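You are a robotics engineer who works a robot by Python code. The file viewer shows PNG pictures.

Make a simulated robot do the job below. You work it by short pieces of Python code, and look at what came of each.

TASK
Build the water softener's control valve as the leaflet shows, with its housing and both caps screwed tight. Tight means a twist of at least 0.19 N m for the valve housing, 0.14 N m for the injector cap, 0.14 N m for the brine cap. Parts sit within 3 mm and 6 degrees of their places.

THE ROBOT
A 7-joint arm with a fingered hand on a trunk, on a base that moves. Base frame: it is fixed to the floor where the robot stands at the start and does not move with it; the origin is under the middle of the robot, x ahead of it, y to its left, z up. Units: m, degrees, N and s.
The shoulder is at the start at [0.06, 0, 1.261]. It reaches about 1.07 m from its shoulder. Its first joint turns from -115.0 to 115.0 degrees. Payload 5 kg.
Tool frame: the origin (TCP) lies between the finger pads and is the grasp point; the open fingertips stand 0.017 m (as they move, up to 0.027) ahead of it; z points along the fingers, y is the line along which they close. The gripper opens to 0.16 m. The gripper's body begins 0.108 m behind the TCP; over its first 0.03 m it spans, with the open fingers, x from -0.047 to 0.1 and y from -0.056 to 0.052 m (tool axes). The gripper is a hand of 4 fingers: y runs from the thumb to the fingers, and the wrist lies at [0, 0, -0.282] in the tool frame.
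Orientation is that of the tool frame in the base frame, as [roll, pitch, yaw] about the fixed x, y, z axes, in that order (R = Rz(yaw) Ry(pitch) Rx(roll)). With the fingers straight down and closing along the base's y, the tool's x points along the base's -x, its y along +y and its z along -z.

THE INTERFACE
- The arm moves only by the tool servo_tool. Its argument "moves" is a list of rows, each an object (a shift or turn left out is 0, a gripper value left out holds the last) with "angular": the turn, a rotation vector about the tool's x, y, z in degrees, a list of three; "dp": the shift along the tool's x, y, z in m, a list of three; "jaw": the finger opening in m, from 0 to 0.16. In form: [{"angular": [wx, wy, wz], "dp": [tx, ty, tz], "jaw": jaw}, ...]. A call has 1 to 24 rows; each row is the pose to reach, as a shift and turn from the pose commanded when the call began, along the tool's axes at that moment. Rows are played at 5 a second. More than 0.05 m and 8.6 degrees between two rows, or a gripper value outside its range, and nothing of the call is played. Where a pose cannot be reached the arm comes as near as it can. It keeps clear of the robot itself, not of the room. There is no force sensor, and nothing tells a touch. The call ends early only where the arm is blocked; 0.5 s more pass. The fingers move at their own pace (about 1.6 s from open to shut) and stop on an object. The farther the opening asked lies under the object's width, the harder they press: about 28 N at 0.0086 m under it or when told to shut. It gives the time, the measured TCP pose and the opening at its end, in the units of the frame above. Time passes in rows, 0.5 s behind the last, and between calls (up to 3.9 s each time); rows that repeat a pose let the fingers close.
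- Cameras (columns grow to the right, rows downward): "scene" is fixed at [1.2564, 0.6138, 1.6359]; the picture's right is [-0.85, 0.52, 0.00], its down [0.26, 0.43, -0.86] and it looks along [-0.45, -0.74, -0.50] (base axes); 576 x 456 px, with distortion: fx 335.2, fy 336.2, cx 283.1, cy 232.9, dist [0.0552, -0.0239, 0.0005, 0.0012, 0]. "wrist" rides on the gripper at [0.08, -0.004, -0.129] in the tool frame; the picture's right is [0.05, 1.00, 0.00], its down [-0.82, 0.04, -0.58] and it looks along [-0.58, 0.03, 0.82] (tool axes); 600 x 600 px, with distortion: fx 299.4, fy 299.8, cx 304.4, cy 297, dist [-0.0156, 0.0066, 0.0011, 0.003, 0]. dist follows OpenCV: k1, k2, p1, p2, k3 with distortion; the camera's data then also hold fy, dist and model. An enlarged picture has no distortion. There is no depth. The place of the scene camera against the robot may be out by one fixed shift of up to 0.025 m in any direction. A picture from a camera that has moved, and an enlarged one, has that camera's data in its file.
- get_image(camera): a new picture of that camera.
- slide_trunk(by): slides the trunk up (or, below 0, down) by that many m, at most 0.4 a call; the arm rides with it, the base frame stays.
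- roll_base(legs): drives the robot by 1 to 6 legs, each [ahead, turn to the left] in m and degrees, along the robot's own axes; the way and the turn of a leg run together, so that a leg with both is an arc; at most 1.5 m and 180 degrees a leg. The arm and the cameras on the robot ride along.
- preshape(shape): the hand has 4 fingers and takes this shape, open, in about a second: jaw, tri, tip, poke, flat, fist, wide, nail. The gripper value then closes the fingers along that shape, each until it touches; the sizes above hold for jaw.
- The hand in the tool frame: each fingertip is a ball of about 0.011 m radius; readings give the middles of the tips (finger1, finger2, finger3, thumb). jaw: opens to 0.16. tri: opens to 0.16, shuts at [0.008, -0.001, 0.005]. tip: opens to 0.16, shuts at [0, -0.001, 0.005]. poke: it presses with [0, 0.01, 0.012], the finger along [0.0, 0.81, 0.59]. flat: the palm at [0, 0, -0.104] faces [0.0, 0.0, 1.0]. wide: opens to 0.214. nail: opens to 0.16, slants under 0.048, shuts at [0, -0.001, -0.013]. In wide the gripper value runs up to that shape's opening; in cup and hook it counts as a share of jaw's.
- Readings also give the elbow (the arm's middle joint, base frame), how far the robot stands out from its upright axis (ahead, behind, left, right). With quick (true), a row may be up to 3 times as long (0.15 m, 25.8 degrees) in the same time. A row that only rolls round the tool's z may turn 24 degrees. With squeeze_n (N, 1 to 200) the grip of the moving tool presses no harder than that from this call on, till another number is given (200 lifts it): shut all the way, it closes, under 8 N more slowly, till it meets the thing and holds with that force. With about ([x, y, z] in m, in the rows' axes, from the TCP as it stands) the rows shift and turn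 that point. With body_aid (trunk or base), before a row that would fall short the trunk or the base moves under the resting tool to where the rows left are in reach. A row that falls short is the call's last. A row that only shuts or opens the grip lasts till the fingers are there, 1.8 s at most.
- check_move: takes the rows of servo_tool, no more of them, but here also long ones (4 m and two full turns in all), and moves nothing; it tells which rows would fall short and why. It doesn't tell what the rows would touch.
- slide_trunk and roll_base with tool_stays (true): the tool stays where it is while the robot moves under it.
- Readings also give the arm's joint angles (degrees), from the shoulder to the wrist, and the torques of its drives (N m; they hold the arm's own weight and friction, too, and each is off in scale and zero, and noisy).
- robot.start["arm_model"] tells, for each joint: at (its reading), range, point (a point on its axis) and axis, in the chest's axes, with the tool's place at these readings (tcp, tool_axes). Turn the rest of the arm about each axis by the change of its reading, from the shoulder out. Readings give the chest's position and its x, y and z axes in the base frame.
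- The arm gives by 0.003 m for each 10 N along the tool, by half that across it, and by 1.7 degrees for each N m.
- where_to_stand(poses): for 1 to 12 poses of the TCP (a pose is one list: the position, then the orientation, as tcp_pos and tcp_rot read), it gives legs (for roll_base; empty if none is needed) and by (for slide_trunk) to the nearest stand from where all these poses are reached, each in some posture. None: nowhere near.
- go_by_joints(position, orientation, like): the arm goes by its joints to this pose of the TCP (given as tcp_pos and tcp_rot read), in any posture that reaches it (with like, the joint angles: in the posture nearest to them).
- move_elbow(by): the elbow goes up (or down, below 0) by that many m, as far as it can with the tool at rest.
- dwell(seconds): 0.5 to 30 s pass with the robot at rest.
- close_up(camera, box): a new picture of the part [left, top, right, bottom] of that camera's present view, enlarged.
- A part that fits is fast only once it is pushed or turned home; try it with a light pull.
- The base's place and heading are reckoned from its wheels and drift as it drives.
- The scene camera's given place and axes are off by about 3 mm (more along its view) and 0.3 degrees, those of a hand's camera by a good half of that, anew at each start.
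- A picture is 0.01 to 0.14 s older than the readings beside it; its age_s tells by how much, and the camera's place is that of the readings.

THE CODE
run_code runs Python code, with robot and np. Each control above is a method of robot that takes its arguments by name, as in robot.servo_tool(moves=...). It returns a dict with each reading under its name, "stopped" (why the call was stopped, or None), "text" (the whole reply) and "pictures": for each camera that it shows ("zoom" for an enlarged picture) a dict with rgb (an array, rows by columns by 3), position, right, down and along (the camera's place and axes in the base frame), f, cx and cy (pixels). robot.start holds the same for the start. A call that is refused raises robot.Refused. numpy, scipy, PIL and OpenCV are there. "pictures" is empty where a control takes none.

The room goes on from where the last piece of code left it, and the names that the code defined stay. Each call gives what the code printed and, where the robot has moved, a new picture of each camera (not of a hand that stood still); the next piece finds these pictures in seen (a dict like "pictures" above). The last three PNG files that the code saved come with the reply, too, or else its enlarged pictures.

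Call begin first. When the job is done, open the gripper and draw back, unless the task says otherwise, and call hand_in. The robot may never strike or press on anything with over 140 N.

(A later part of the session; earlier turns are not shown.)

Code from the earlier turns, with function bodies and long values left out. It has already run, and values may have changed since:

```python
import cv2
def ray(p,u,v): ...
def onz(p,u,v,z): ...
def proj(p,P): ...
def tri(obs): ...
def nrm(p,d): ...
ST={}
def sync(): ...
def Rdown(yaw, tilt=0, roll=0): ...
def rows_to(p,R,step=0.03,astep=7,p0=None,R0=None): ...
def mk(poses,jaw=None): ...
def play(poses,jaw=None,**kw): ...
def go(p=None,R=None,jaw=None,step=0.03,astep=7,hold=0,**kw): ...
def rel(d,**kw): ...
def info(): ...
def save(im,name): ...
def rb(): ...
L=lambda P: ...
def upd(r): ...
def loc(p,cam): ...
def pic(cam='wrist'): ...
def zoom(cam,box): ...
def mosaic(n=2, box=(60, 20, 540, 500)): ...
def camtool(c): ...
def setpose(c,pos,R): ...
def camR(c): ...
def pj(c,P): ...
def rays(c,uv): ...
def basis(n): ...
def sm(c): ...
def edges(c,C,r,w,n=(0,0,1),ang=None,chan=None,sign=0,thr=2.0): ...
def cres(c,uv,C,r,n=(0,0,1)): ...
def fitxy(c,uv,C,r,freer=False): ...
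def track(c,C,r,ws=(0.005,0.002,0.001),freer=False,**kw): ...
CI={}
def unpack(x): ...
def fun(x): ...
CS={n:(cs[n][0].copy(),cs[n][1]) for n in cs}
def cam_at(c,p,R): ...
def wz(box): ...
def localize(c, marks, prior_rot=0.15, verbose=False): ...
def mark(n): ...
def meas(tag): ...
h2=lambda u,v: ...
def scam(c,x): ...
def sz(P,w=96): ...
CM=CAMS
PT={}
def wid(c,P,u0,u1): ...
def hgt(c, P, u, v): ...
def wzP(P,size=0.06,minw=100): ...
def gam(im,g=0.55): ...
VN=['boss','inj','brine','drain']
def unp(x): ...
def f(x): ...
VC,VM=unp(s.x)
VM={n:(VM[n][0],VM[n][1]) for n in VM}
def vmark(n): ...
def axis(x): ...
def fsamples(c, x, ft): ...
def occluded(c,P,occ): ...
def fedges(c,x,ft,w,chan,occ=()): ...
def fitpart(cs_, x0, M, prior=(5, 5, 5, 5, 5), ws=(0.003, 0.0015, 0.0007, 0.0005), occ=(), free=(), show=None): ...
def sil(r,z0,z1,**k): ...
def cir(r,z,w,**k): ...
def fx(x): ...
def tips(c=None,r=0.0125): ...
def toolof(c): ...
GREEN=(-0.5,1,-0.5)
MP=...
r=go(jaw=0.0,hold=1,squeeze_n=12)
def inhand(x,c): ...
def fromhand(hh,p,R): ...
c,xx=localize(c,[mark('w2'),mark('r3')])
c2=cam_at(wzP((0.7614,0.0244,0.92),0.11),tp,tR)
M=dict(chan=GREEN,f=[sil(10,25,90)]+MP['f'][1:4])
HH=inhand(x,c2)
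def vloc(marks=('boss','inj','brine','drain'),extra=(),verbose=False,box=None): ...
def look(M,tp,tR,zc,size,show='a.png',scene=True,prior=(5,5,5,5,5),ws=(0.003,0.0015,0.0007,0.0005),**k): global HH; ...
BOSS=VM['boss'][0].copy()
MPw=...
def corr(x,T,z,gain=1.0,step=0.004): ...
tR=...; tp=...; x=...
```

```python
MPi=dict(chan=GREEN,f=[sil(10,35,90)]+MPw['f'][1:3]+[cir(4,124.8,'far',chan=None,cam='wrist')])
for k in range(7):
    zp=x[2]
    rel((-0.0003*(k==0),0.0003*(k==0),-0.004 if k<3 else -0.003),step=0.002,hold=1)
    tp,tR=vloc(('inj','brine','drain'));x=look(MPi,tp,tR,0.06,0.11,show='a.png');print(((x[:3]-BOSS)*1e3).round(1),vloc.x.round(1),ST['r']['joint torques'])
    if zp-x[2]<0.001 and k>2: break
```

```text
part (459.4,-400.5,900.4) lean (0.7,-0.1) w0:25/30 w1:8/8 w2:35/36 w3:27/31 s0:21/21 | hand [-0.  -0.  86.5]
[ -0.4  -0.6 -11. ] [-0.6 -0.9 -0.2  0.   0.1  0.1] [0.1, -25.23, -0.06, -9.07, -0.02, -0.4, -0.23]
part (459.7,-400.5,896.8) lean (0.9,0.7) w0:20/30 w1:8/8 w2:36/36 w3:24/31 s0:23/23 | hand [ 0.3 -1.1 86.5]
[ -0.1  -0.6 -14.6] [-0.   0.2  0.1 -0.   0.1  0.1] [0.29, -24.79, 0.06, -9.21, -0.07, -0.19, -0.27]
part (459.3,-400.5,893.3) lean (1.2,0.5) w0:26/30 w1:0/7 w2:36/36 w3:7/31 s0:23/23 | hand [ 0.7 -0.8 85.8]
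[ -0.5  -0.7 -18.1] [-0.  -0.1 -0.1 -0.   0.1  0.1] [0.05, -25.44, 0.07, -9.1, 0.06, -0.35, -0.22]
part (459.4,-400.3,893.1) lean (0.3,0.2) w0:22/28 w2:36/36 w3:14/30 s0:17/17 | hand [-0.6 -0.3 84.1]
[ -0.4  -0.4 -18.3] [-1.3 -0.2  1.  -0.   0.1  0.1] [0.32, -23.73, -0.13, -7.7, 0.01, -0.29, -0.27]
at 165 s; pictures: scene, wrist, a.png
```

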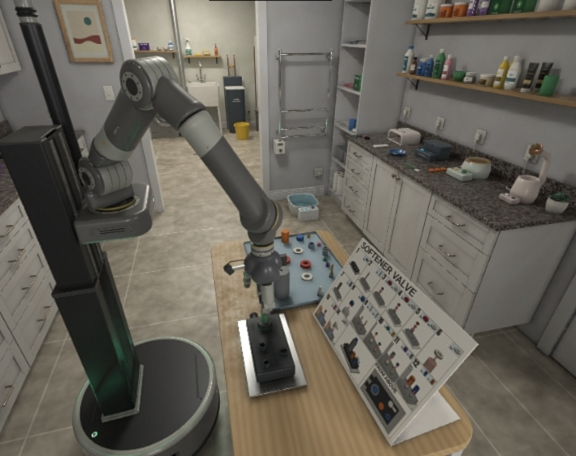

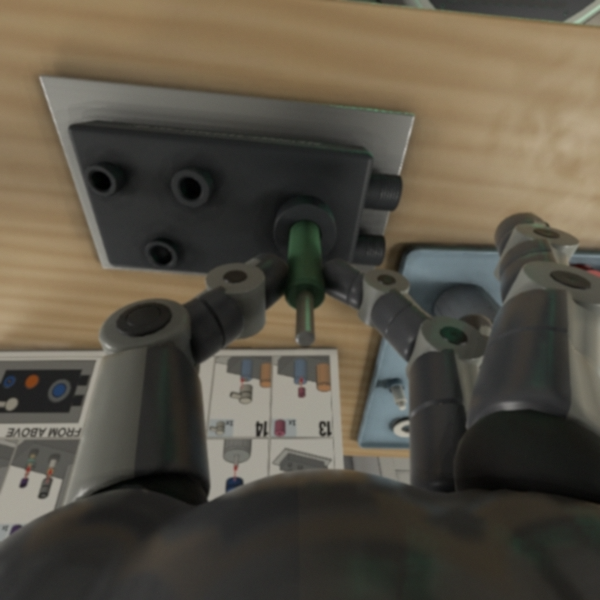

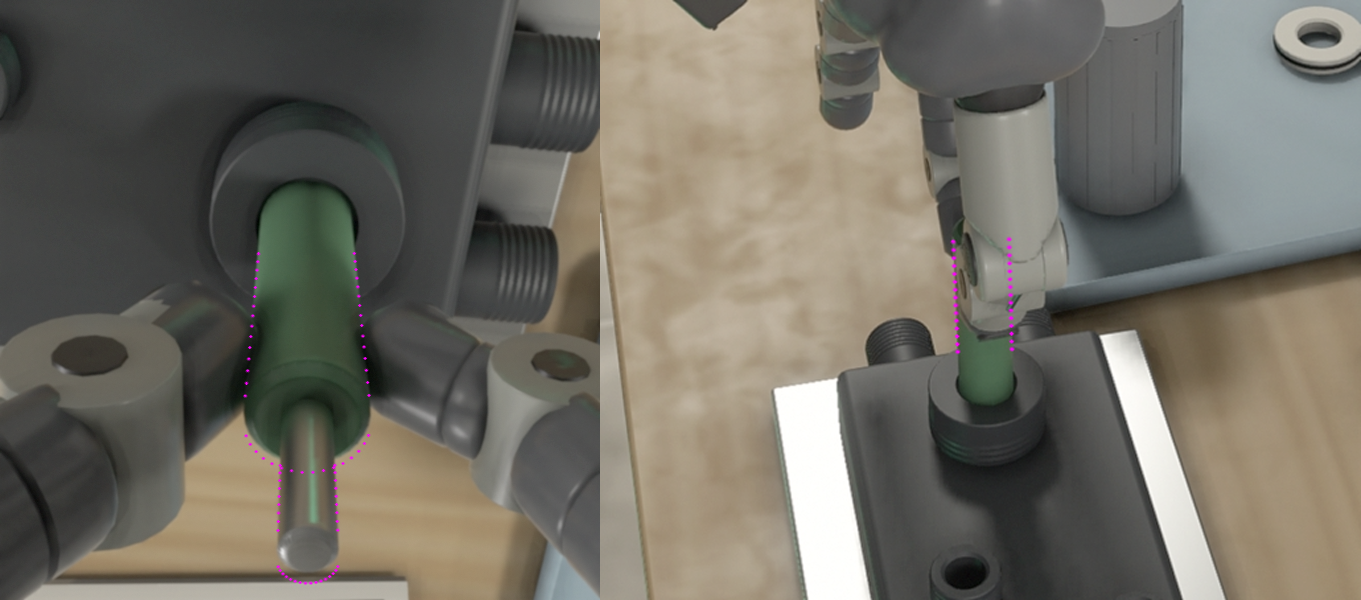

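```python
HH=np.array([0,-0.0003,0.0865,0,0,-1.])
MPi=dict(chan=GREEN,f=[sil(10,35,90),cir(10,93.8,'far',cam='wrist'),sil(4,105,120,chan=None,cam='wrist'),cir(4,124.8,'far',chan=(-1,-1,0),cam='wrist')])
x=look(MPi,tp,tR,0.06,0.11,show='a.png',ws=(0.0015,0.0007,0.0005));print(((x[:3]-BOSS)*1e3).round(1))
ims=[]
for n in VN:
    c=VC[1];C,r=VM[n];im=np.ascontiguousarray(gam(c['rgb'],0.4));u=pj(c,C).astype(int)
    im=cv2.resize(im[u[1]-50:u[1]+50,u[0]-50:u[0]+50],None,fx=4,fy=4,interpolation=cv2.INTER_CUBIC)
    for dz,col in ((10,(255,0,0)),(15,(0,255,0)),(20,(0,0,255)),(25,(255,255,0))):
        for q in fsamples(c,np.r_[C+[0,0,0.0012-dz*1e-3],0,0],cir(r*1e3,0,'far'))[1][::3]:
            q=(q-u+50+0.5)*4-0.5;cv2.circle(im,(int(q[0]),int(q[1])),1,col,-1)
    ims.append(im)
save(np.hstack(ims),'b.png')
```

```text
part (459.6,-400.5,891.0) lean (0.0,0.3) w0:22/30 w1:8/8 w2:34/36 w3:15/22 s0:18/18 | hand [-0.9 -0.5 86.2]
[ -0.2  -0.6 -20.4]
at 165 s; pictures: a.png, b.png
```

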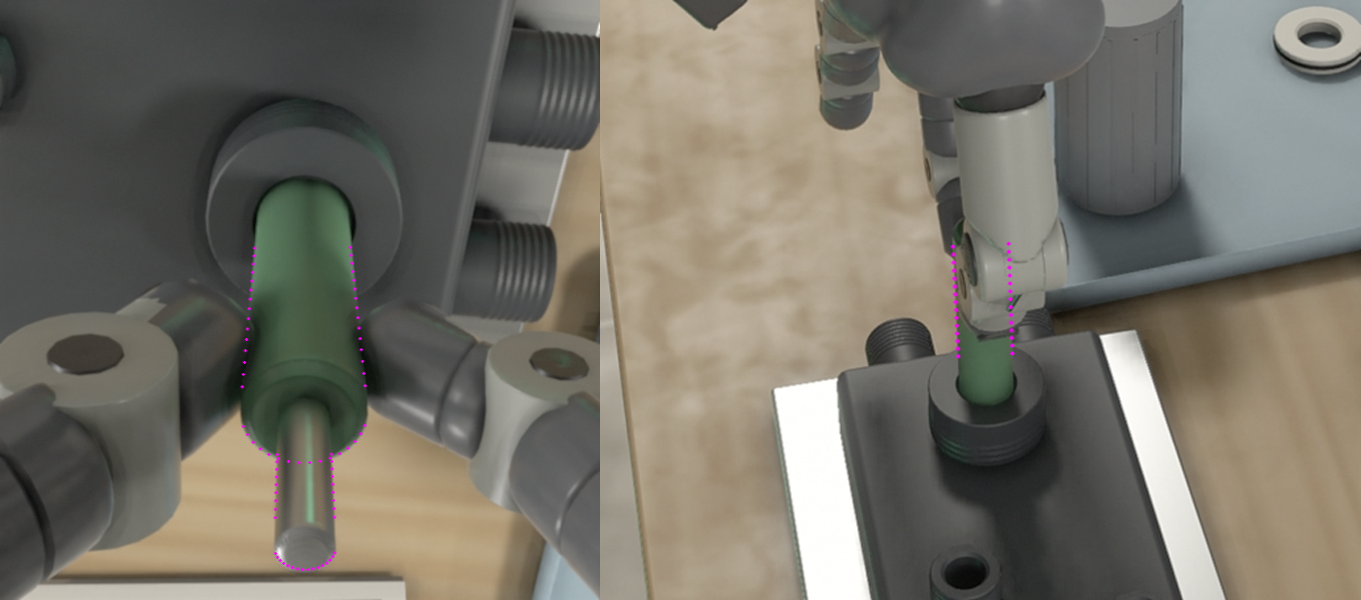

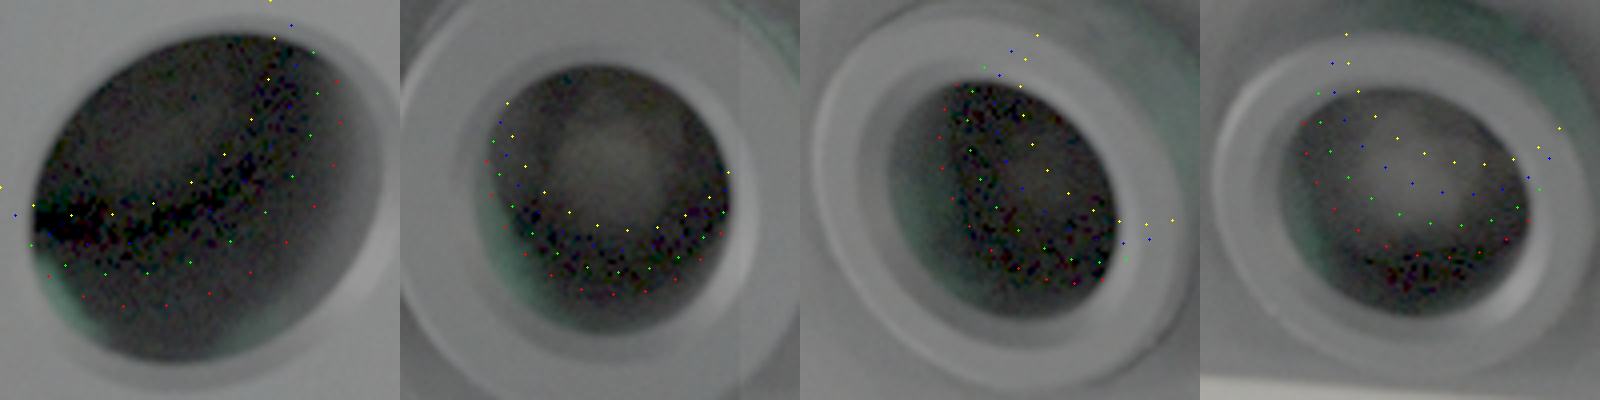

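```python
for k in range(2):
    rel((0,0,-0.002),step=0.002,hold=2)
    tp,tR=vloc(('inj','brine','drain'));x=look(MPi,tp,tR,0.06,0.11,show='a.png',ws=(0.0015,0.0007,0.0005));print(((x[:3]-BOSS)*1e3).round(1),vloc.x.round(1),ST['r']['joint torques'])
```

```text
part (459.8,-400.4,891.1) lean (0.2,0.4) w0:20/30 w1:7/9 w2:34/36 w3:13/19 s0:21/21 | hand [-0.4 -0.6 85.7]
[ -0.1  -0.6 -20.3] [-0.7 -0.1  2.6 -0.1  0.   0.1] [0.34, -20.98, -0.13, -7.26, -0.01, -0.28, -0.27]
part (459.8,-400.4,891.1) lean (0.4,0.3) w0:20/29 w1:4/8 w2:35/36 w3:15/21 s0:23/23 | hand [-0.1 -0.4 85.5]
[ -0.1  -0.5 -20.3] [-0.4 -0.2  4.4 -0.1  0.   0. ] [-0.31, -20.43, 0.11, -6.33, 0.17, -0.3, -0.25]
at 166 s; pictures: scene, wrist, a.png
```

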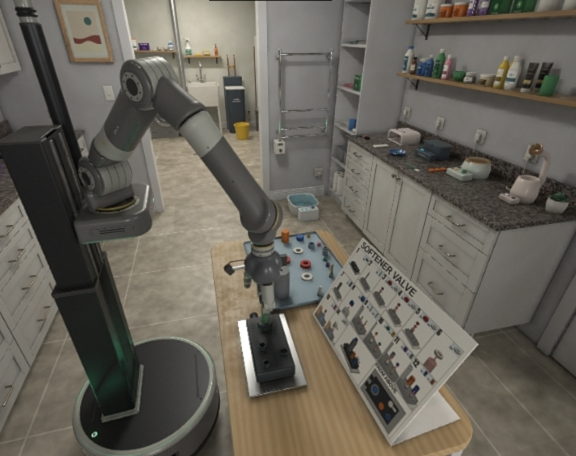

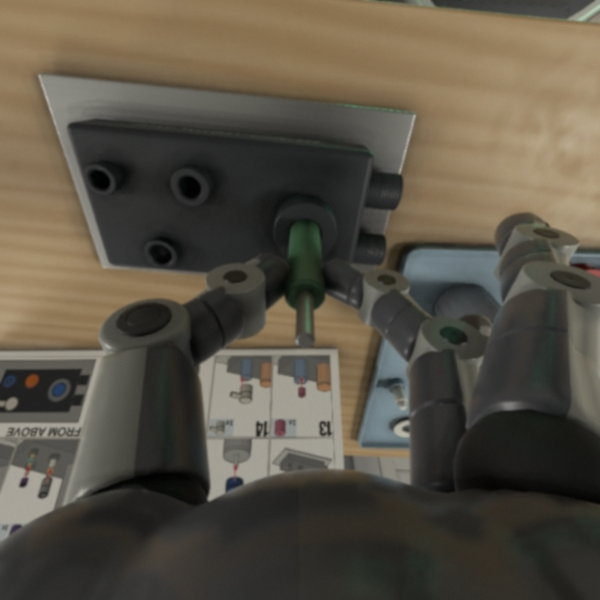

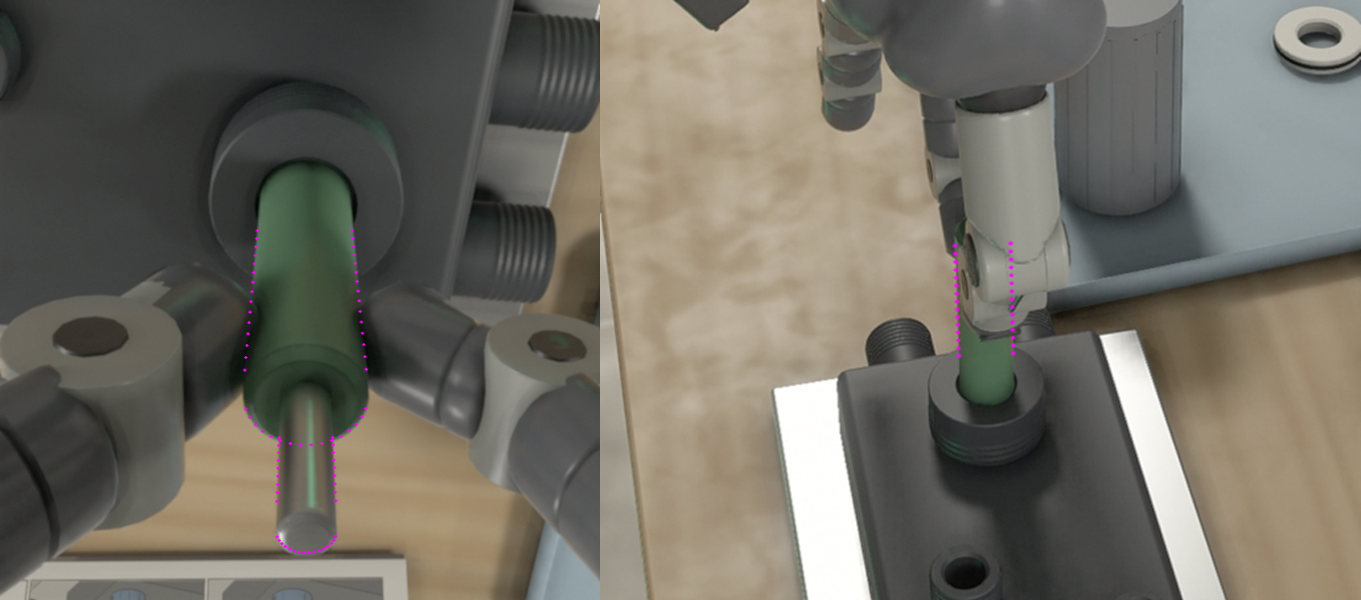

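```python
rel((0,0,0.004));go(jaw=0.05,hold=1);rel((0,0,0.09))
s_=sz(BOSS+[0,0,0.05]);tp,tR=vloc(('inj','brine','drain'))
MPs=dict(chan=GREEN,f=[sil(10,27,90),cir(10,93.8,'far'),sil(4,105,120,chan=None),cir(4,124.8,'far',chan=None)])
x=fitpart([s_,cam_at(wzP(BOSS+[0,0,0.05],0.12),tp,tR)],np.r_[BOSS[:2],0.8911,0,0],MPs,show='a.png',occ=tips(),ws=(0.0015,0.0007,0.0005));print(fx(x),fitpart.q)
tr=[onz(CM[3],558,405,0.858),onz(CM[3],552,843,0.858),onz(CM[1],735,640,0.858),onz(CM[0],875,225,0.858)];print(np.round(tr,3))
print(tri([(CM[3],556,838),(CM[2],334,680)]))
FLOOR=0.849
PARTS={n:(*CS[n][0][:2],0.0217,CS[n][0][2]) for n in ['w1','w2','w3','w4','r1','r2','r3']}
PARTS['house']=(*CS['househole'][0][:2],0.028,0.954);PARTS['bcap']=(*CS['bcaphole'][0][:2],0.0155,0.902)
for n,r_ in dict(orange=.0175,knob=.017,yellow=.0075,pink=.008,screen=.011,teal=.0095,purple=.008,brass=.009,throat=.010,elbow=.016).items(): PARTS[n]=(*PT[n][:2],r_,PT[n][2]+0.001)
PARTS['holder']=(0.7607,0.0247,0.0135,0.871)
sp=onz(CM[2],700,273,0.876);PARTS['spout']=(*(sp[:2]*0.8+PT['elbow'][:2]*0.2),0.011,0.883);print(sp)
TR=np.array(tr)[:,:2]
def handsph(g):
    S=[]
    for s in np.linspace(0,0.06,7):
        S.append((0,g/2+0.0107+0.66*s,0.006-0.75*s,0.011+0.07*s));S.append((0,-g/2-0.013-0.66*s,0.004-0.75*s,0.0132+0.07*s))
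    for s in np.linspace(0,1,5):
        S.append((0,(g/2+0.05)*(1-s)+0.04*s,-0.04-0.07*s,0.016));S.append((0,-(g/2+0.053)*(1-s)-0.04*s,-0.04-0.07*s,0.018))
    for xx in (-0.03,0.03):
        for y0,z0 in ((0.124,-0.014),(0.113,-0.005),(0.102,0.003)):
            for s in np.linspace(0,1,8): S.append((xx,y0*(1-s)+0.045*s+0.012*np.sin(np.pi*s),z0*(1-s)-0.11*s,0.012+0.003*(s>0.1)))
    S.append((0.09,-0.004,-0.135,0.028));S.append((0,0,-0.155,0.055))
    return np.array(S)
def clear(p,R,g,skip=(),parts=None):
    S=handsph(g);W=p+R.apply(S[:,:3]);best=(1,'')
    for n,(x_,y_,r_,zt) in (PARTS if parts is None else parts).items():
        if n in skip: continue
        d=np.hypot(np.maximum(np.hypot(W[:,0]-x_,W[:,1]-y_)-r_,0),np.maximum(W[:,2]-zt,0))-S[:,3]
        best=min(best,(float(d.min()),n))
    for a,b in zip(TR,np.roll(TR,1,0)):
        t=np.clip((W[:,:2]-a)@(b-a)/((b-a)@(b-a)),0,1);dh=np.linalg.norm(W[:,:2]-a-np.outer(t,b-a),axis=1)
        best=min(best,(float((np.hypot(dh,np.maximum(W[:,2]-0.860,0))-S[:,3]).min()),'rim'))
    # leaflet: wedge x>0.63, y<-0.35
    d=np.hypot(np.maximum(W[:,1]+0.345,0),np.maximum(((0.63-W[:,0])*0.82+(W[:,2]-0.85)*0.57),0))-S[:,3];best=min(best,(float(d.min()),'leaflet'))
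    return best
def yaws(n,z,g,skip=()):
    print(n,' '.join(f"{y}:{clear(np.r_[PARTS[n][:2],z],Rdown(y),g,(n,)+tuple(skip))[0]*1e3:.0f}" for y in range(60,-241,-15)))
for n in ['w1','w2','w3','w4','r1','r2','r3']: yaws(n,0.866,0.055)
```

```text
(459.9,-400.5,891.6) lean (0.3,0.2) s0:60/60 s1:21/21 s2:28/33 s3:1/11 w0:40/60 w1:20/20 w2:34/36 w3:23/31
[[ 0.491 -0.307  0.858]
 [ 0.831 -0.3    0.858]
 [ 0.821  0.141  0.858]
 [ 0.485  0.133  0.858]]
(array([ 0.82456053, -0.29773814,  0.86018386]), [0.001535478962665146, 0.001535478962665137])
[ 0.57705741 -0.0975935   0.876     ]
w1 60:3 45:9 30:6 15:2 0:1 -15:3 -30:4 -45:-5 -60:-15 -75:-8 -90:-15 -105:-5 -120:1 -135:4 -150:3 -165:-0 -180:-6 -195:-6 -210:-2 -225:-9 -240:3
w2 60:9 45:-15 30:-15 15:-10 0:-15 -15:-10 -30:-10 -45:-12 -60:-12 -75:-8 -90:-9 -105:-12 -120:-4 -135:-15 -150:-9 -165:-14 -180:-7 -195:-12 -210:-12 -225:-12 -240:-12
w3 60:-15 45:-13 30:-5 15:-5 0:-6 -15:-2 -30:-3 -45:-10 -60:2 -75:-7 -90:-13 -105:-8 -120:-15 -135:-6 -150:-14 -165:-9 -180:-7 -195:-15 -210:-4 -225:-15 -240:-13
w4 60:0 45:-6 30:-8 15:-13 0:-8 -15:-11 -30:8 -45:-9 -60:3 -75:-0 -90:-1 -105:0 -120:4 -135:-9 -150:-15 -165:-15 -180:-15 -195:-15 -210:-15 -225:-14 -240:-8
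r1 60:-10 45:-4 30:-17 15:-18 0:-14 -15:-6 -30:-7 -45:-8 -60:-13 -75:-13 -90:-13 -105:-13 -120:-11 -135:-15 -150:-15 -165:-17 -180:-17 -195:-14 -210:-4 -225:-4 -240:-15
r2 60:2 45:3 30:10 15:8 0:-1 -15:2 -30:-10 -45:-9 -60:-6 -75:-6 -90:-1 -105:-12 -120:-6 -135:-10 -150:-8 -165:-0 -180:-15 -195:-13 -210:-15 -225:-15 -240:-15
r3 60:-6 45:-10 30:-8 15:-6 0:-4 -15:-6 -30:-6 -45:-12 -60:-1 -75:-12 -90:-0 -105:2 -120:-10 -135:-8 -150:-10 -165:-9 -180:-1 -195:2 -210:-1 -225:-15 -240:-14
at 169 s; pictures: scene, wrist, a.png
```

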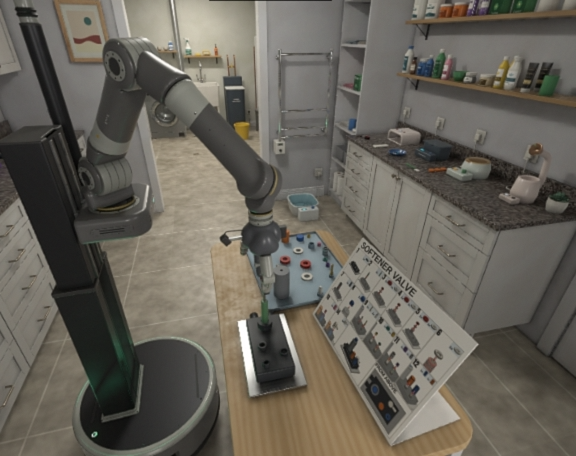

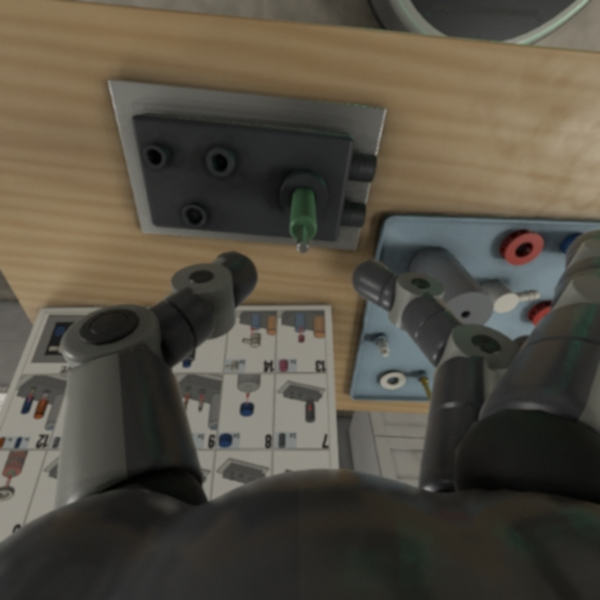

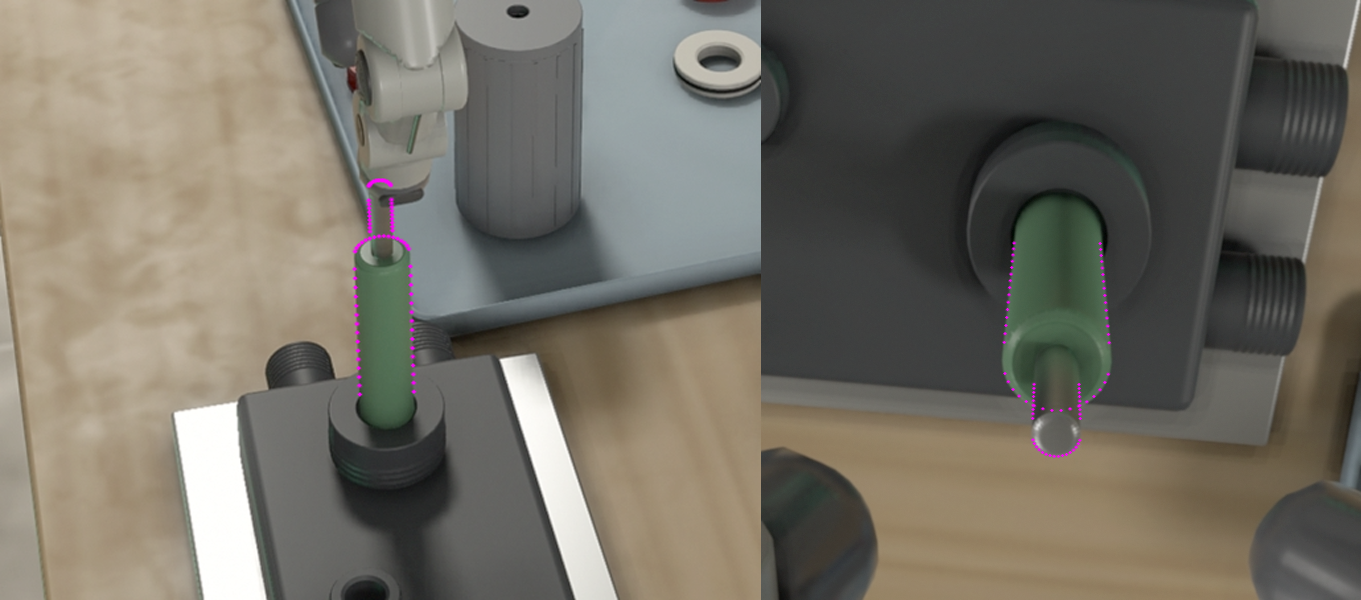

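```python
SAFE=1.07
def travel(p,R,jaw=None,zs=None,**k):
    zs=max(SAFE,p[2]) if zs is None else zs
    poses=[];p0,R0=ST['cp'],ST['cR']
    if p0[2]<zs-0.002:
        q=np.r_[p0[:2],zs];poses+=rows_to(q,R0,p0=p0,R0=R0);p0=q
    way=[]
    a,b=p0[:2],np.array(p[:2])
    if (a[1]<-0.25)!=(b[1]<-0.25) and max(a[0],b[0])>0.6: way.append(np.r_[0.54,-0.2,zs])
    way.append(np.r_[b,zs])
    y0=yawof(R0);y1=yawof(R);Ls=np.cumsum([np.linalg.norm(w-v) for v,w in zip([p0]+way,way)])+1e-9
    for w,l in zip(way,Ls):
        yy=y0+(y1-y0)*l/Ls[-1];Rw=R if l==Ls[-1] else Rdown(yy)
        if abs(yy-yawof(R0))>150:
            m=(p0+w)/2;Rm=Rdown((yy+yawof(R0))/2);poses+=rows_to(m,Rm,p0=p0,R0=R0,step=0.04,astep=8);p0,R0=m,Rm
        poses+=rows_to(w,Rw,p0=p0,R0=R0,step=0.04,astep=8);p0,R0=w,Rw
    poses+=rows_to(np.array(p,float),R,p0=p0,R0=R0,step=0.025)
    return play(poses+[poses[-1]],jaw,**k)
def yawof(R):
    v=R.apply([-1,0,0]);y=np.degrees(np.arctan2(v[1],v[0]));return y-360 if y>85 else y
for g in (0.01,0.005,0.0):
    r=go(jaw=g,hold=2);print(g,r['finger_gap'],r['fingertips'])
go(jaw=0.056)
travel(np.r_[PARTS['w1'][:2],0.885],Rdown(40));info()
MW=dict(chan=(1,1,1),f=[cir(21.45,8,'all')])
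MR=dict(chan=(1,-0.3,-0.3),f=[cir(21.6,15,'all')])
c=wzP(CS['w1'][0],0.08);x=fitpart([c],np.r_[PARTS['w1'][:2],FLOOR,0,0],MW,show=None,occ=tips(),prior=(5,5,5,.2,.2));print(fx(x),fitpart.q)
save(np.hstack([c['rgb'],cv2.resize(sz(CS['w1'][0]+[0,0,0.03])['rgb'],(761,600))]),'a.png')
```

```text
0.01 0.0094 [[0.0307, 0.1252, -0.0151], [-0.0004, 0.0154, 0.0062], [-0.0303, 0.1244, -0.0151], [-0.0001, -0.018, 0.0041]]
0.005 0.0052 [[0.0307, 0.1252, -0.0151], [-0.0005, 0.0123, 0.0063], [-0.0296, 0.122, -0.0117], [-0.0006, -0.0151, 0.0041]]
0.0 0.0 [[0.0308, 0.1087, -0.004], [-0.0001, 0.0069, 0.0057], [-0.0301, 0.1098, -0.0029], [-0.0004, -0.0111, 0.003]]
t 179.9 p [0.5359973  0.07825311 0.8854    ] err mm [-0.6 -0.3  0.4] rot err [ 0.02  0.28 -0.1 ] gap 0.0553 q [2.3, 44.6, 13.5, 113.9, -30.6, 28.1, -108.1]
(537.5,81.8,851.0) lean (0.0,-0.0) w0:4/7
at 180 s; pictures: scene, wrist, a.png
```

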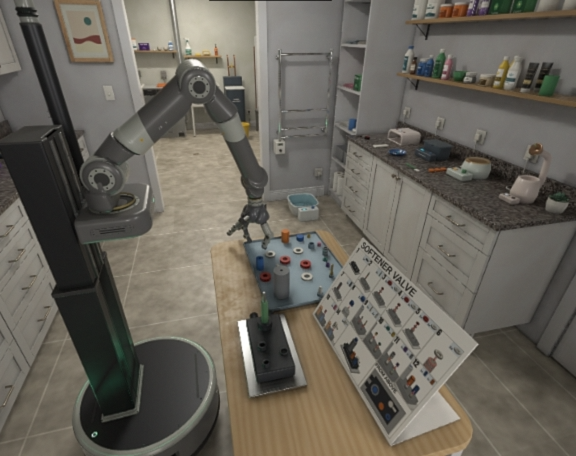

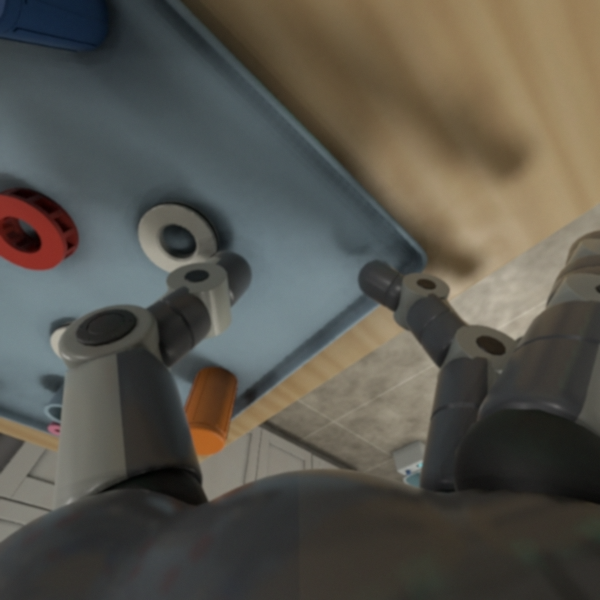

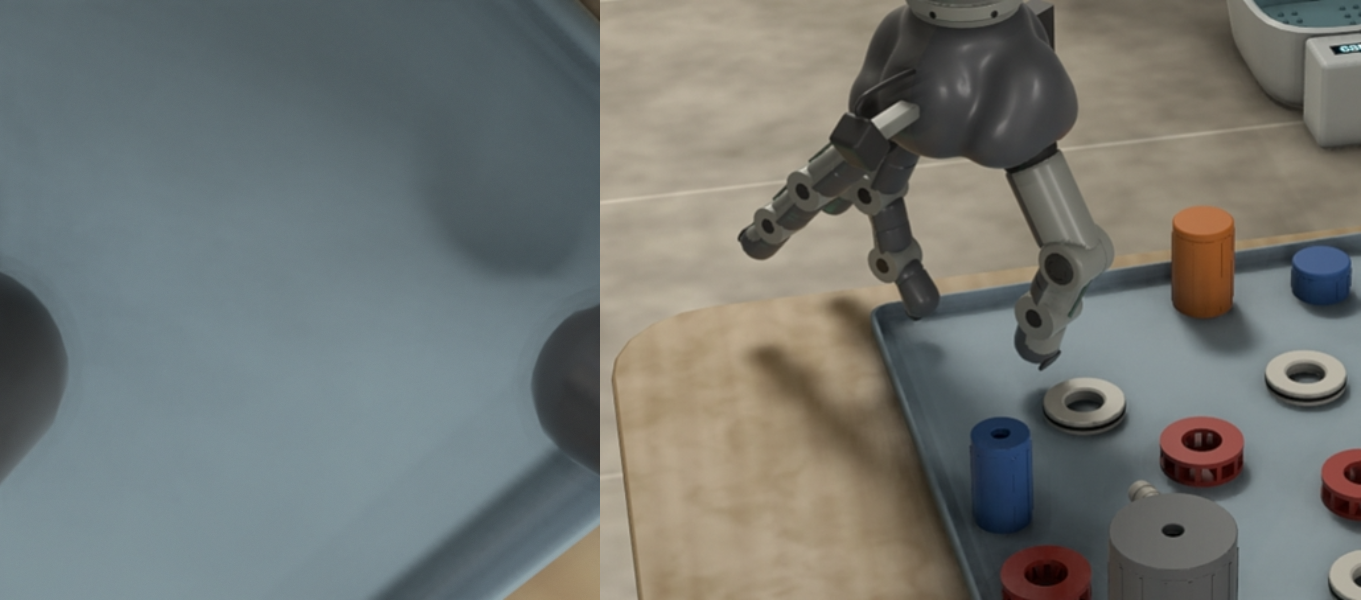

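```python
print(ST['r']['text'])
rel((0,0,0.1),step=0.02);go((0.58,-0.06,1.08),Rdown(0),jaw=0.16,hold=1)
c=mosaic(2,(40,60,500,520));c=cam_at(c,ST['cp'],ST['cR'])
c,xx=localize(c,[mark(n) for n in ['w2','w3','r1','r2','r3']],verbose=True);print(xx.round(1))
im=c['rgb'].copy()
for n,(a,b,r_,z) in PARTS.items():
    for q in fsamples(c,[a,b,z,0,0],cir(r_*1e3,0,'all'))[1][::3]: cv2.circle(im,(int(q[0]),int(q[1])),1,(255,0,255),-1)
save(im[:760],'a.png');CT=c
import os;print(sorted(os.listdir('.'))[-12:])
```

```text
t: 179.9
tcp_pos: [0.6569, -0.4762, 0.8854]
tcp_rot: [179.8, -0.2, 26.0]
finger_gap: 0.0553
shape: tip
fingertips: [[0.0292, 0.1245, -0.0155], [0.0001, 0.0384, 0.0062], [-0.0301, 0.1255, -0.0153], [-0.0001, -0.041, 0.0039]]
joint angles: [2.3, 44.6, 13.5, 113.9, -30.6, 28.1, -108.1]
joint torques: [-0.01, -23.65, 1.9, -5.66, 0.09, -0.18, -0.26]
elbow: [0.8478, -0.4401, 1.511]
joints allow a turn about the tool's z of: [360.0, -80.0]
trunk travel left (down, up): [-0.871, 0.119]
robot x, y, heading: [1.1976, -0.5276, 166.1]
stands out: [0.604, 0.302, 0.345, 0.345]
chest position: [1.1949, -0.5306, 1.263]
chest axes: [[-0.9701, 0.2427, -0.0003], [-0.2427, -0.9701, -0.0001], [-0.0003, 0.0, 1.0]]
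[(90, 0.13), (90, 0.18), (90, 0.16), (90, 0.19), (90, 0.22)]
[ 0.6 -0.4 -1.2  0.2 -0.   0.2]
['.link', '.mark', '.new', '.shown', 'a.png', 'b.png', 'c.png', 'd.png', 'now.json', 'pics', 'printed.txt']
at 183 s; pictures: scene, wrist, a.png
```

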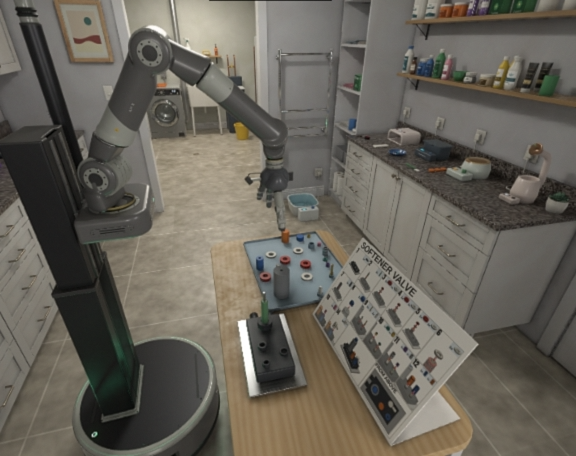

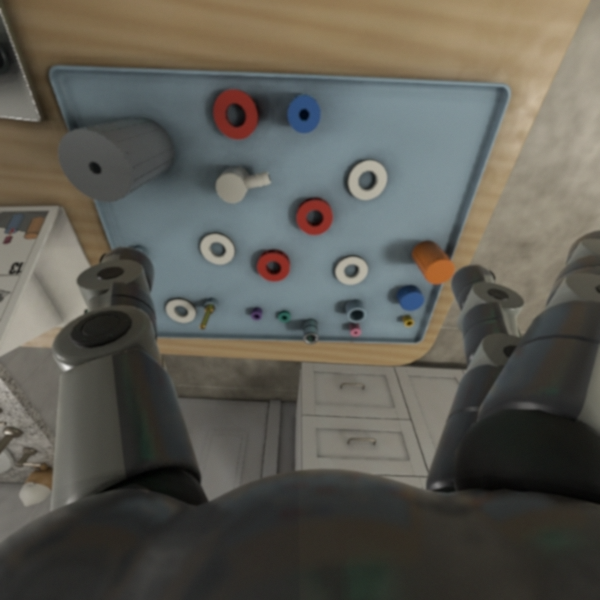

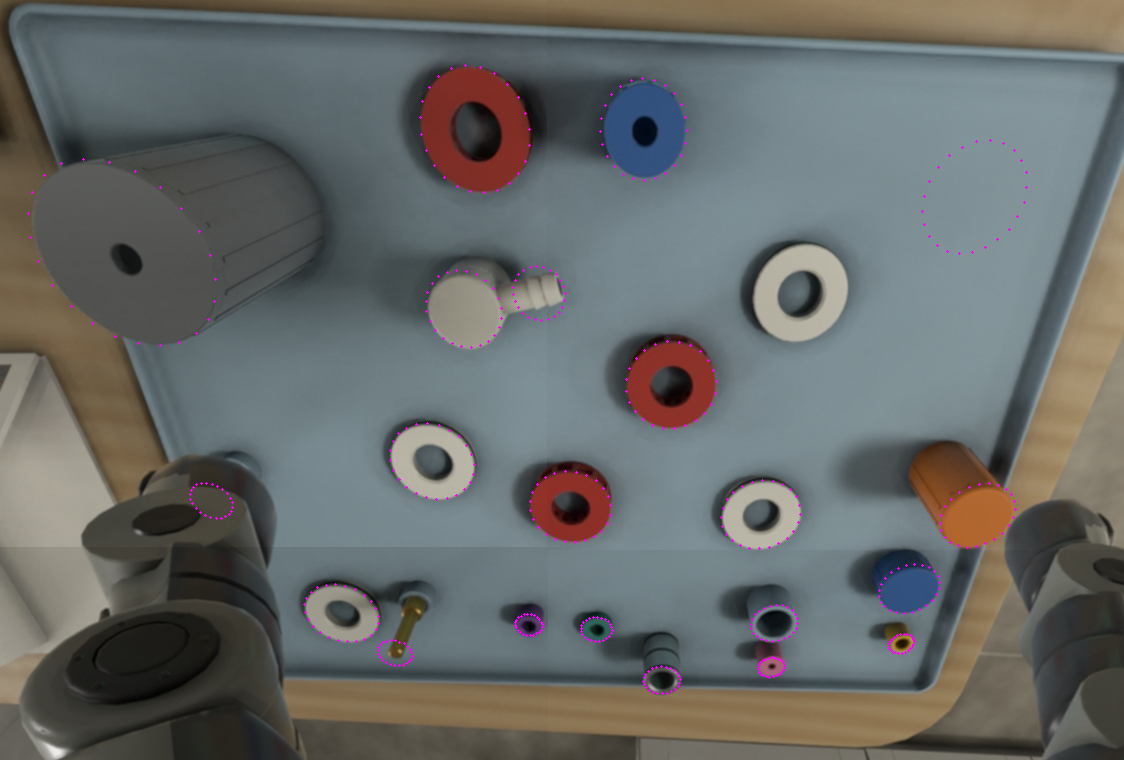

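```python
P=onz(CT,801,292,0.857);o=track(CT,P,0.02145,**CI['w1']['kw']);print(o[0]);CS['w1']=(o[0],0.02145);PARTS['w1']=(*o[0][:2],0.0217,0.857)
def handsph(g,spare=((0.124,-0.014),(0.118,-0.009))):
    S=[]
    for s in np.linspace(0,0.06,7):
        S.append((0,g/2+0.0107+0.55*s,0.006-0.83*s,0.011+0.06*s));S.append((0,-g/2-0.013-0.5*s,0.004-0.86*s,0.0135+0.07*s))
    for s in np.linspace(0,1,5):
        S.append((0,(g/2+0.044)*(1-s)+0.04*s,-0.044-0.066*s,0.015));S.append((0,-(g/2+0.043)*(1-s)-0.04*s,-0.046-0.064*s,0.018))
    for xx in (-0.03,0.03):
        for y0,z0 in spare:
            for s in np.linspace(0,1,10): S.append((xx,y0*(1-s)+0.04*s,z0*(1-s)-0.11*s,0.012+0.002*(s>0.1)))
    S.append((0.09,-0.004,-0.135,0.028));S.append((0,0,-0.155,0.055))
    return np.array(S)
for n in ['w1','w2','w3','w4','r1','r2','r3']: yaws(n,0.866,0.055)
save(np.zeros((8,8,3),np.uint8),'a.png')
```

```text
[0.5794528  0.01081513 0.857     ]
w1 60:-0 45:-6 30:-6 15:0 0:4 -15:-2 -30:-14 -45:-4 -60:-14 -75:6 -90:8 -105:6 -120:2 -135:-3 -150:-3 -165:-12 -180:5 -195:-13 -210:-14 -225:-8 -240:-14
w2 60:9 45:-12 30:-14 15:-7 0:-14 -15:-4 -30:-0 -45:2 -60:-1 -75:-6 -90:-4 -105:-11 -120:-3 -135:-10 -150:0 -165:-3 -180:2 -195:-1 -210:3 -225:3 -240:-3
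w3 60:-7 45:-12 30:-2 15:-1 0:-1 -15:-1 -30:2 -45:3 -60:6 -75:-7 -90:-10 -105:-1 -120:-11 -135:3 -150:-7 -165:-8 -180:-6 -195:-9 -210:-3 -225:-14 -240:-12
w4 60:3 45:4 30:-9 15:-13 0:-8 -15:1 -30:10 -45:7 -60:5 -75:1 -90:0 -105:2 -120:5 -135:-9 -150:-14 -165:-16 -180:-14 -195:-14 -210:-14 -225:-9 -240:-4
r1 60:-10 45:-4 30:-8 15:-14 0:-14 -15:-6 -30:-1 -45:-8 -60:-11 -75:-10 -90:-13 -105:-13 -120:-11 -135:-14 -150:-14 -165:-16 -180:-16 -195:-13 -210:3 -225:-4 -240:-13
r2 60:5 45:2 30:2 15:6 0:-1 -15:5 -30:-5 -45:-4 -60:6 -75:4 -90:9 -105:8 -120:3 -135:-2 -150:-2 -165:3 -180:-11 -195:-9 -210:-10 -225:-9 -240:-14
r3 60:7 45:7 30:10 15:6 0:3 -15:-8 -30:3 -45:-12 -60:3 -75:-12 -90:1 -105:7 -120:-9 -135:-7 -150:-9 -165:-8 -180:6 -195:4 -210:6 -225:-13 -240:-13
at 183 s; pictures: a.png
```

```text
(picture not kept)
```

```python
def seepart(M,x0,zc,size,ws=(0.005,0.002,0.001,0.0005),prior=(5,5,3,.2,.2),show=None,**k):
    c=wzP(np.array(x0[:3])+[0,0,zc],size);x=fitpart([c],x0,M,show=show,occ=tips(),prior=prior,ws=ws,**k);seepart.c=c
    return x
def good(frac=0.6,nmin=20):
    a=[t.split(':')[1].split('/') for t in fitpart.q.split()];g=sum(int(t[0]) for t in a);n=sum(int(t[1]) for t in a)
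    return g>=nmin and g>=frac*n
def approach(n,M,yaw,g,dz,zc,size,hov=(0.06,0.012,0.0),z0=None,zprior=3):
    # dz: height of the TCP over the part's bottom
    z0=FLOOR if z0 is None else z0
    x=np.r_[PARTS[n][:2],z0,0,0]
    print('clear',clear(np.r_[PARTS[n][:2],z0+dz],Rdown(yaw),g,(n,'spout') if n=='elbow' else (n,)))
    for i,hh in enumerate(hov):
        T=x[:3]+[0,0,dz+hh]
        if i==0: travel(T,Rdown(yaw),jaw=g)
        else: go(T,step=0.008 if hh>0.005 else 0.004,hold=1)
        x=seepart(M,x,zc,size,prior=(5,5,zprior if i else 1.5,.2,.2),show='a.png')
        print(n,hh,fx(x),fitpart.q,'off',((x[:3]+[0,0,dz+hh]-ST['cp'])*1e3).round(1),'read z',round((ST['p'][2]-ST['cp'][2])*1e3,1))
        if not good(): raise RuntimeError('part not found')
    return x
x=approach('w1',MW,-85,0.054,0.0178,0.008,0.085)
s_=sz(x[:3]+[0,0,0.02]);save(cv2.resize(s_['rgb'][100:400,130:450],None,fx=2,fy=2,interpolation=cv2.INTER_CUBIC),'b.png');print(ST['r']['joint torques'])
```

```text
clear (0.0070848969917351005, 'w2')
w1 0.06 (581.0,11.0,851.4) lean (-0.0,0.3) w0:54/72 off [1.6 0.2 2.4] read z 1.7
w1 0.012 (579.8,11.3,850.7) lean (-0.1,0.6) w0:50/72 off [-1.2  0.3 -0.7] read z 2.6
w1 0.0 (579.6,11.0,847.8) lean (-0.1,0.9) w0:52/72 off [-0.3 -0.2 -2.9] read z 3.8
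[-0.61, -21.61, -1.07, -5.36, 0.07, -0.26, -0.2]
at 190 s; pictures: scene, wrist, a.png, b.png
```

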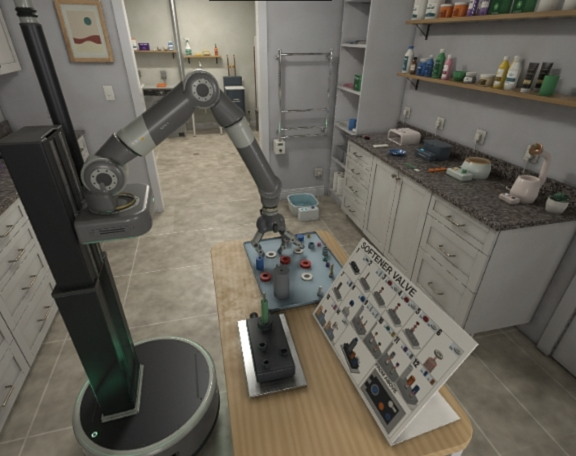

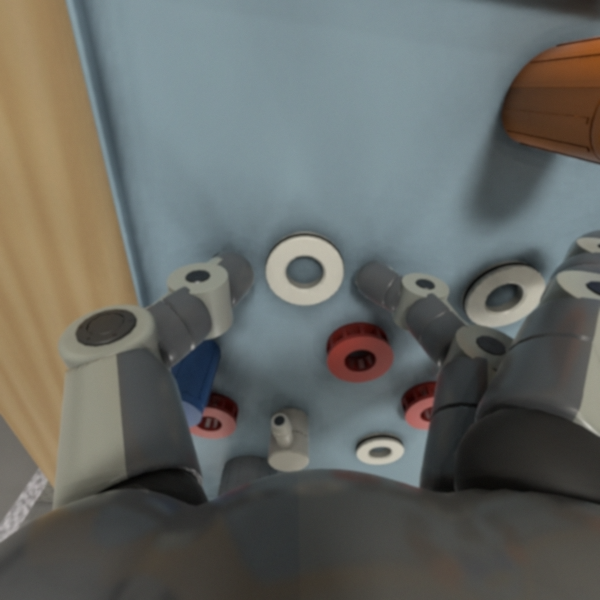

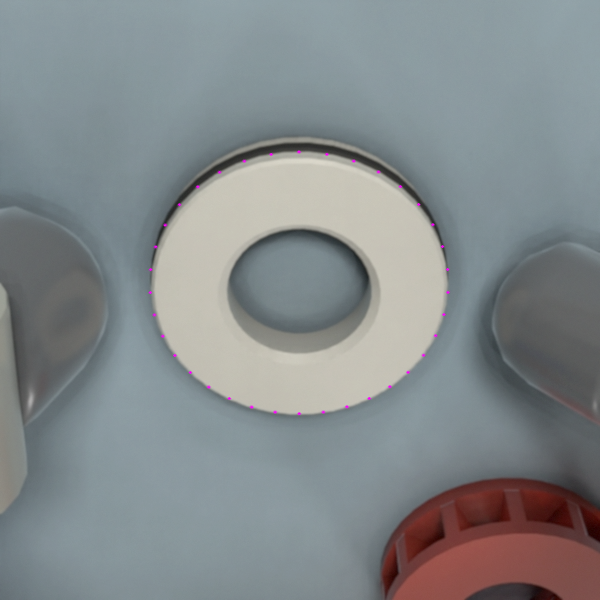

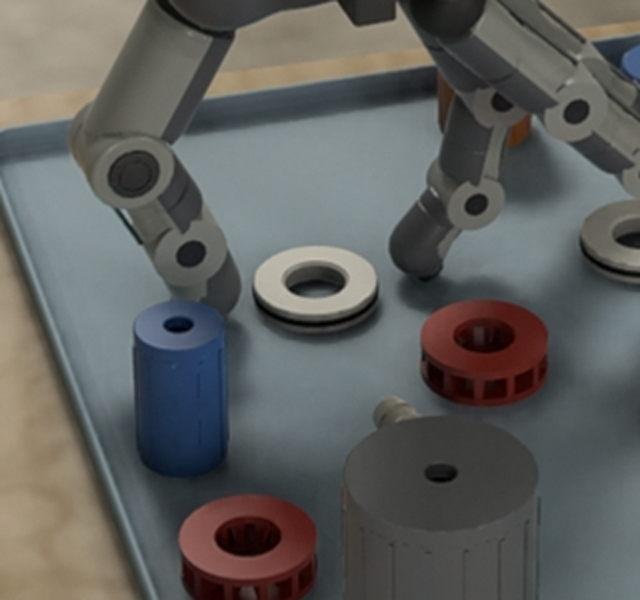

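```python
def tloc(ns,box=(150,150,560,560)):
    c,xx=localize(wz(box),[mark(n) for n in ns]);tloc.x=xx;return toolof(c)
tp,tR=tloc(['r2','w2','w3']);print(tp,tloc.x.round(2))
c=cam_at(wzP(x[:3]+[0,0,0.004],0.055),tp,tR)
NEG=(-1,-1,-1)
MW2=dict(chan=(1,1,1),f=[cir(21.4,7.3,'far'),cir(21.5,5.6,'near'),cir(10.6,7,(-60,60),chan=NEG),cir(10.6,1,(130,230),chan=NEG)])
x2=fitpart([c,s_],np.r_[CS['w1'][0][:2],FLOOR,0,0],MW2,occ=tips(c),prior=(5,5,0.01,.01,.01),ws=(0.0012,0.0007,0.0004),free=[(0,'z'),(1,'z'),(2,'z'),(3,'z'),(0,'r'),(1,'r'),((2,3),'r')],show='a.png');print(fx(x2),fitpart.q,[(round(f['r']*1e3,2),round(f['z']*1e3,2)) for f in fitpart.F])
for k in range(2):
    rel((0,0,-0.002),hold=1);tp,tR=tloc(['r2','w2','w3']);print(tp,tloc.x.round(2),ST['r']['joint torques'],ST['r']['fingertips'][1],ST['r']['fingertips'][3])
```

```text
[0.57972498 0.01143447 0.87088925] [-0.11  0.16  2.41 -0.04 -0.03  0.03]
(579.6,10.5,849.0) lean (0.0,0.0) w0:29/31 w1:28/29 w2:25/25 w3:21/21 s0:28/31 s1:16/29 s2:25/25 s3:13/21 [(np.float64(21.35), np.float64(8.63)), (np.float64(21.4), np.float64(6.7)), (np.float64(10.57), np.float64(8.24)), (np.float64(10.57), np.float64(2.23))]
[0.57960104 0.01135732 0.87080202] [-0.23  0.08  4.32 -0.   -0.04  0.04] [0.63, -21.09, -1.55, -4.32, -0.04, -0.21, -0.21] [-0.0005, 0.0383, 0.0058] [0.0, -0.0391, 0.0041]
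[0.57992536 0.01072111 0.87054151] [ 0.09 -0.55  6.06  0.18  0.08  0.16] [-0.53, -18.21, -1.05, -4.17, 0.01, -0.34, -0.27] [0.0002, 0.0368, 0.0058] [-0.0003, -0.0395, 0.0037]
at 191 s; pictures: scene, wrist, a.png
```

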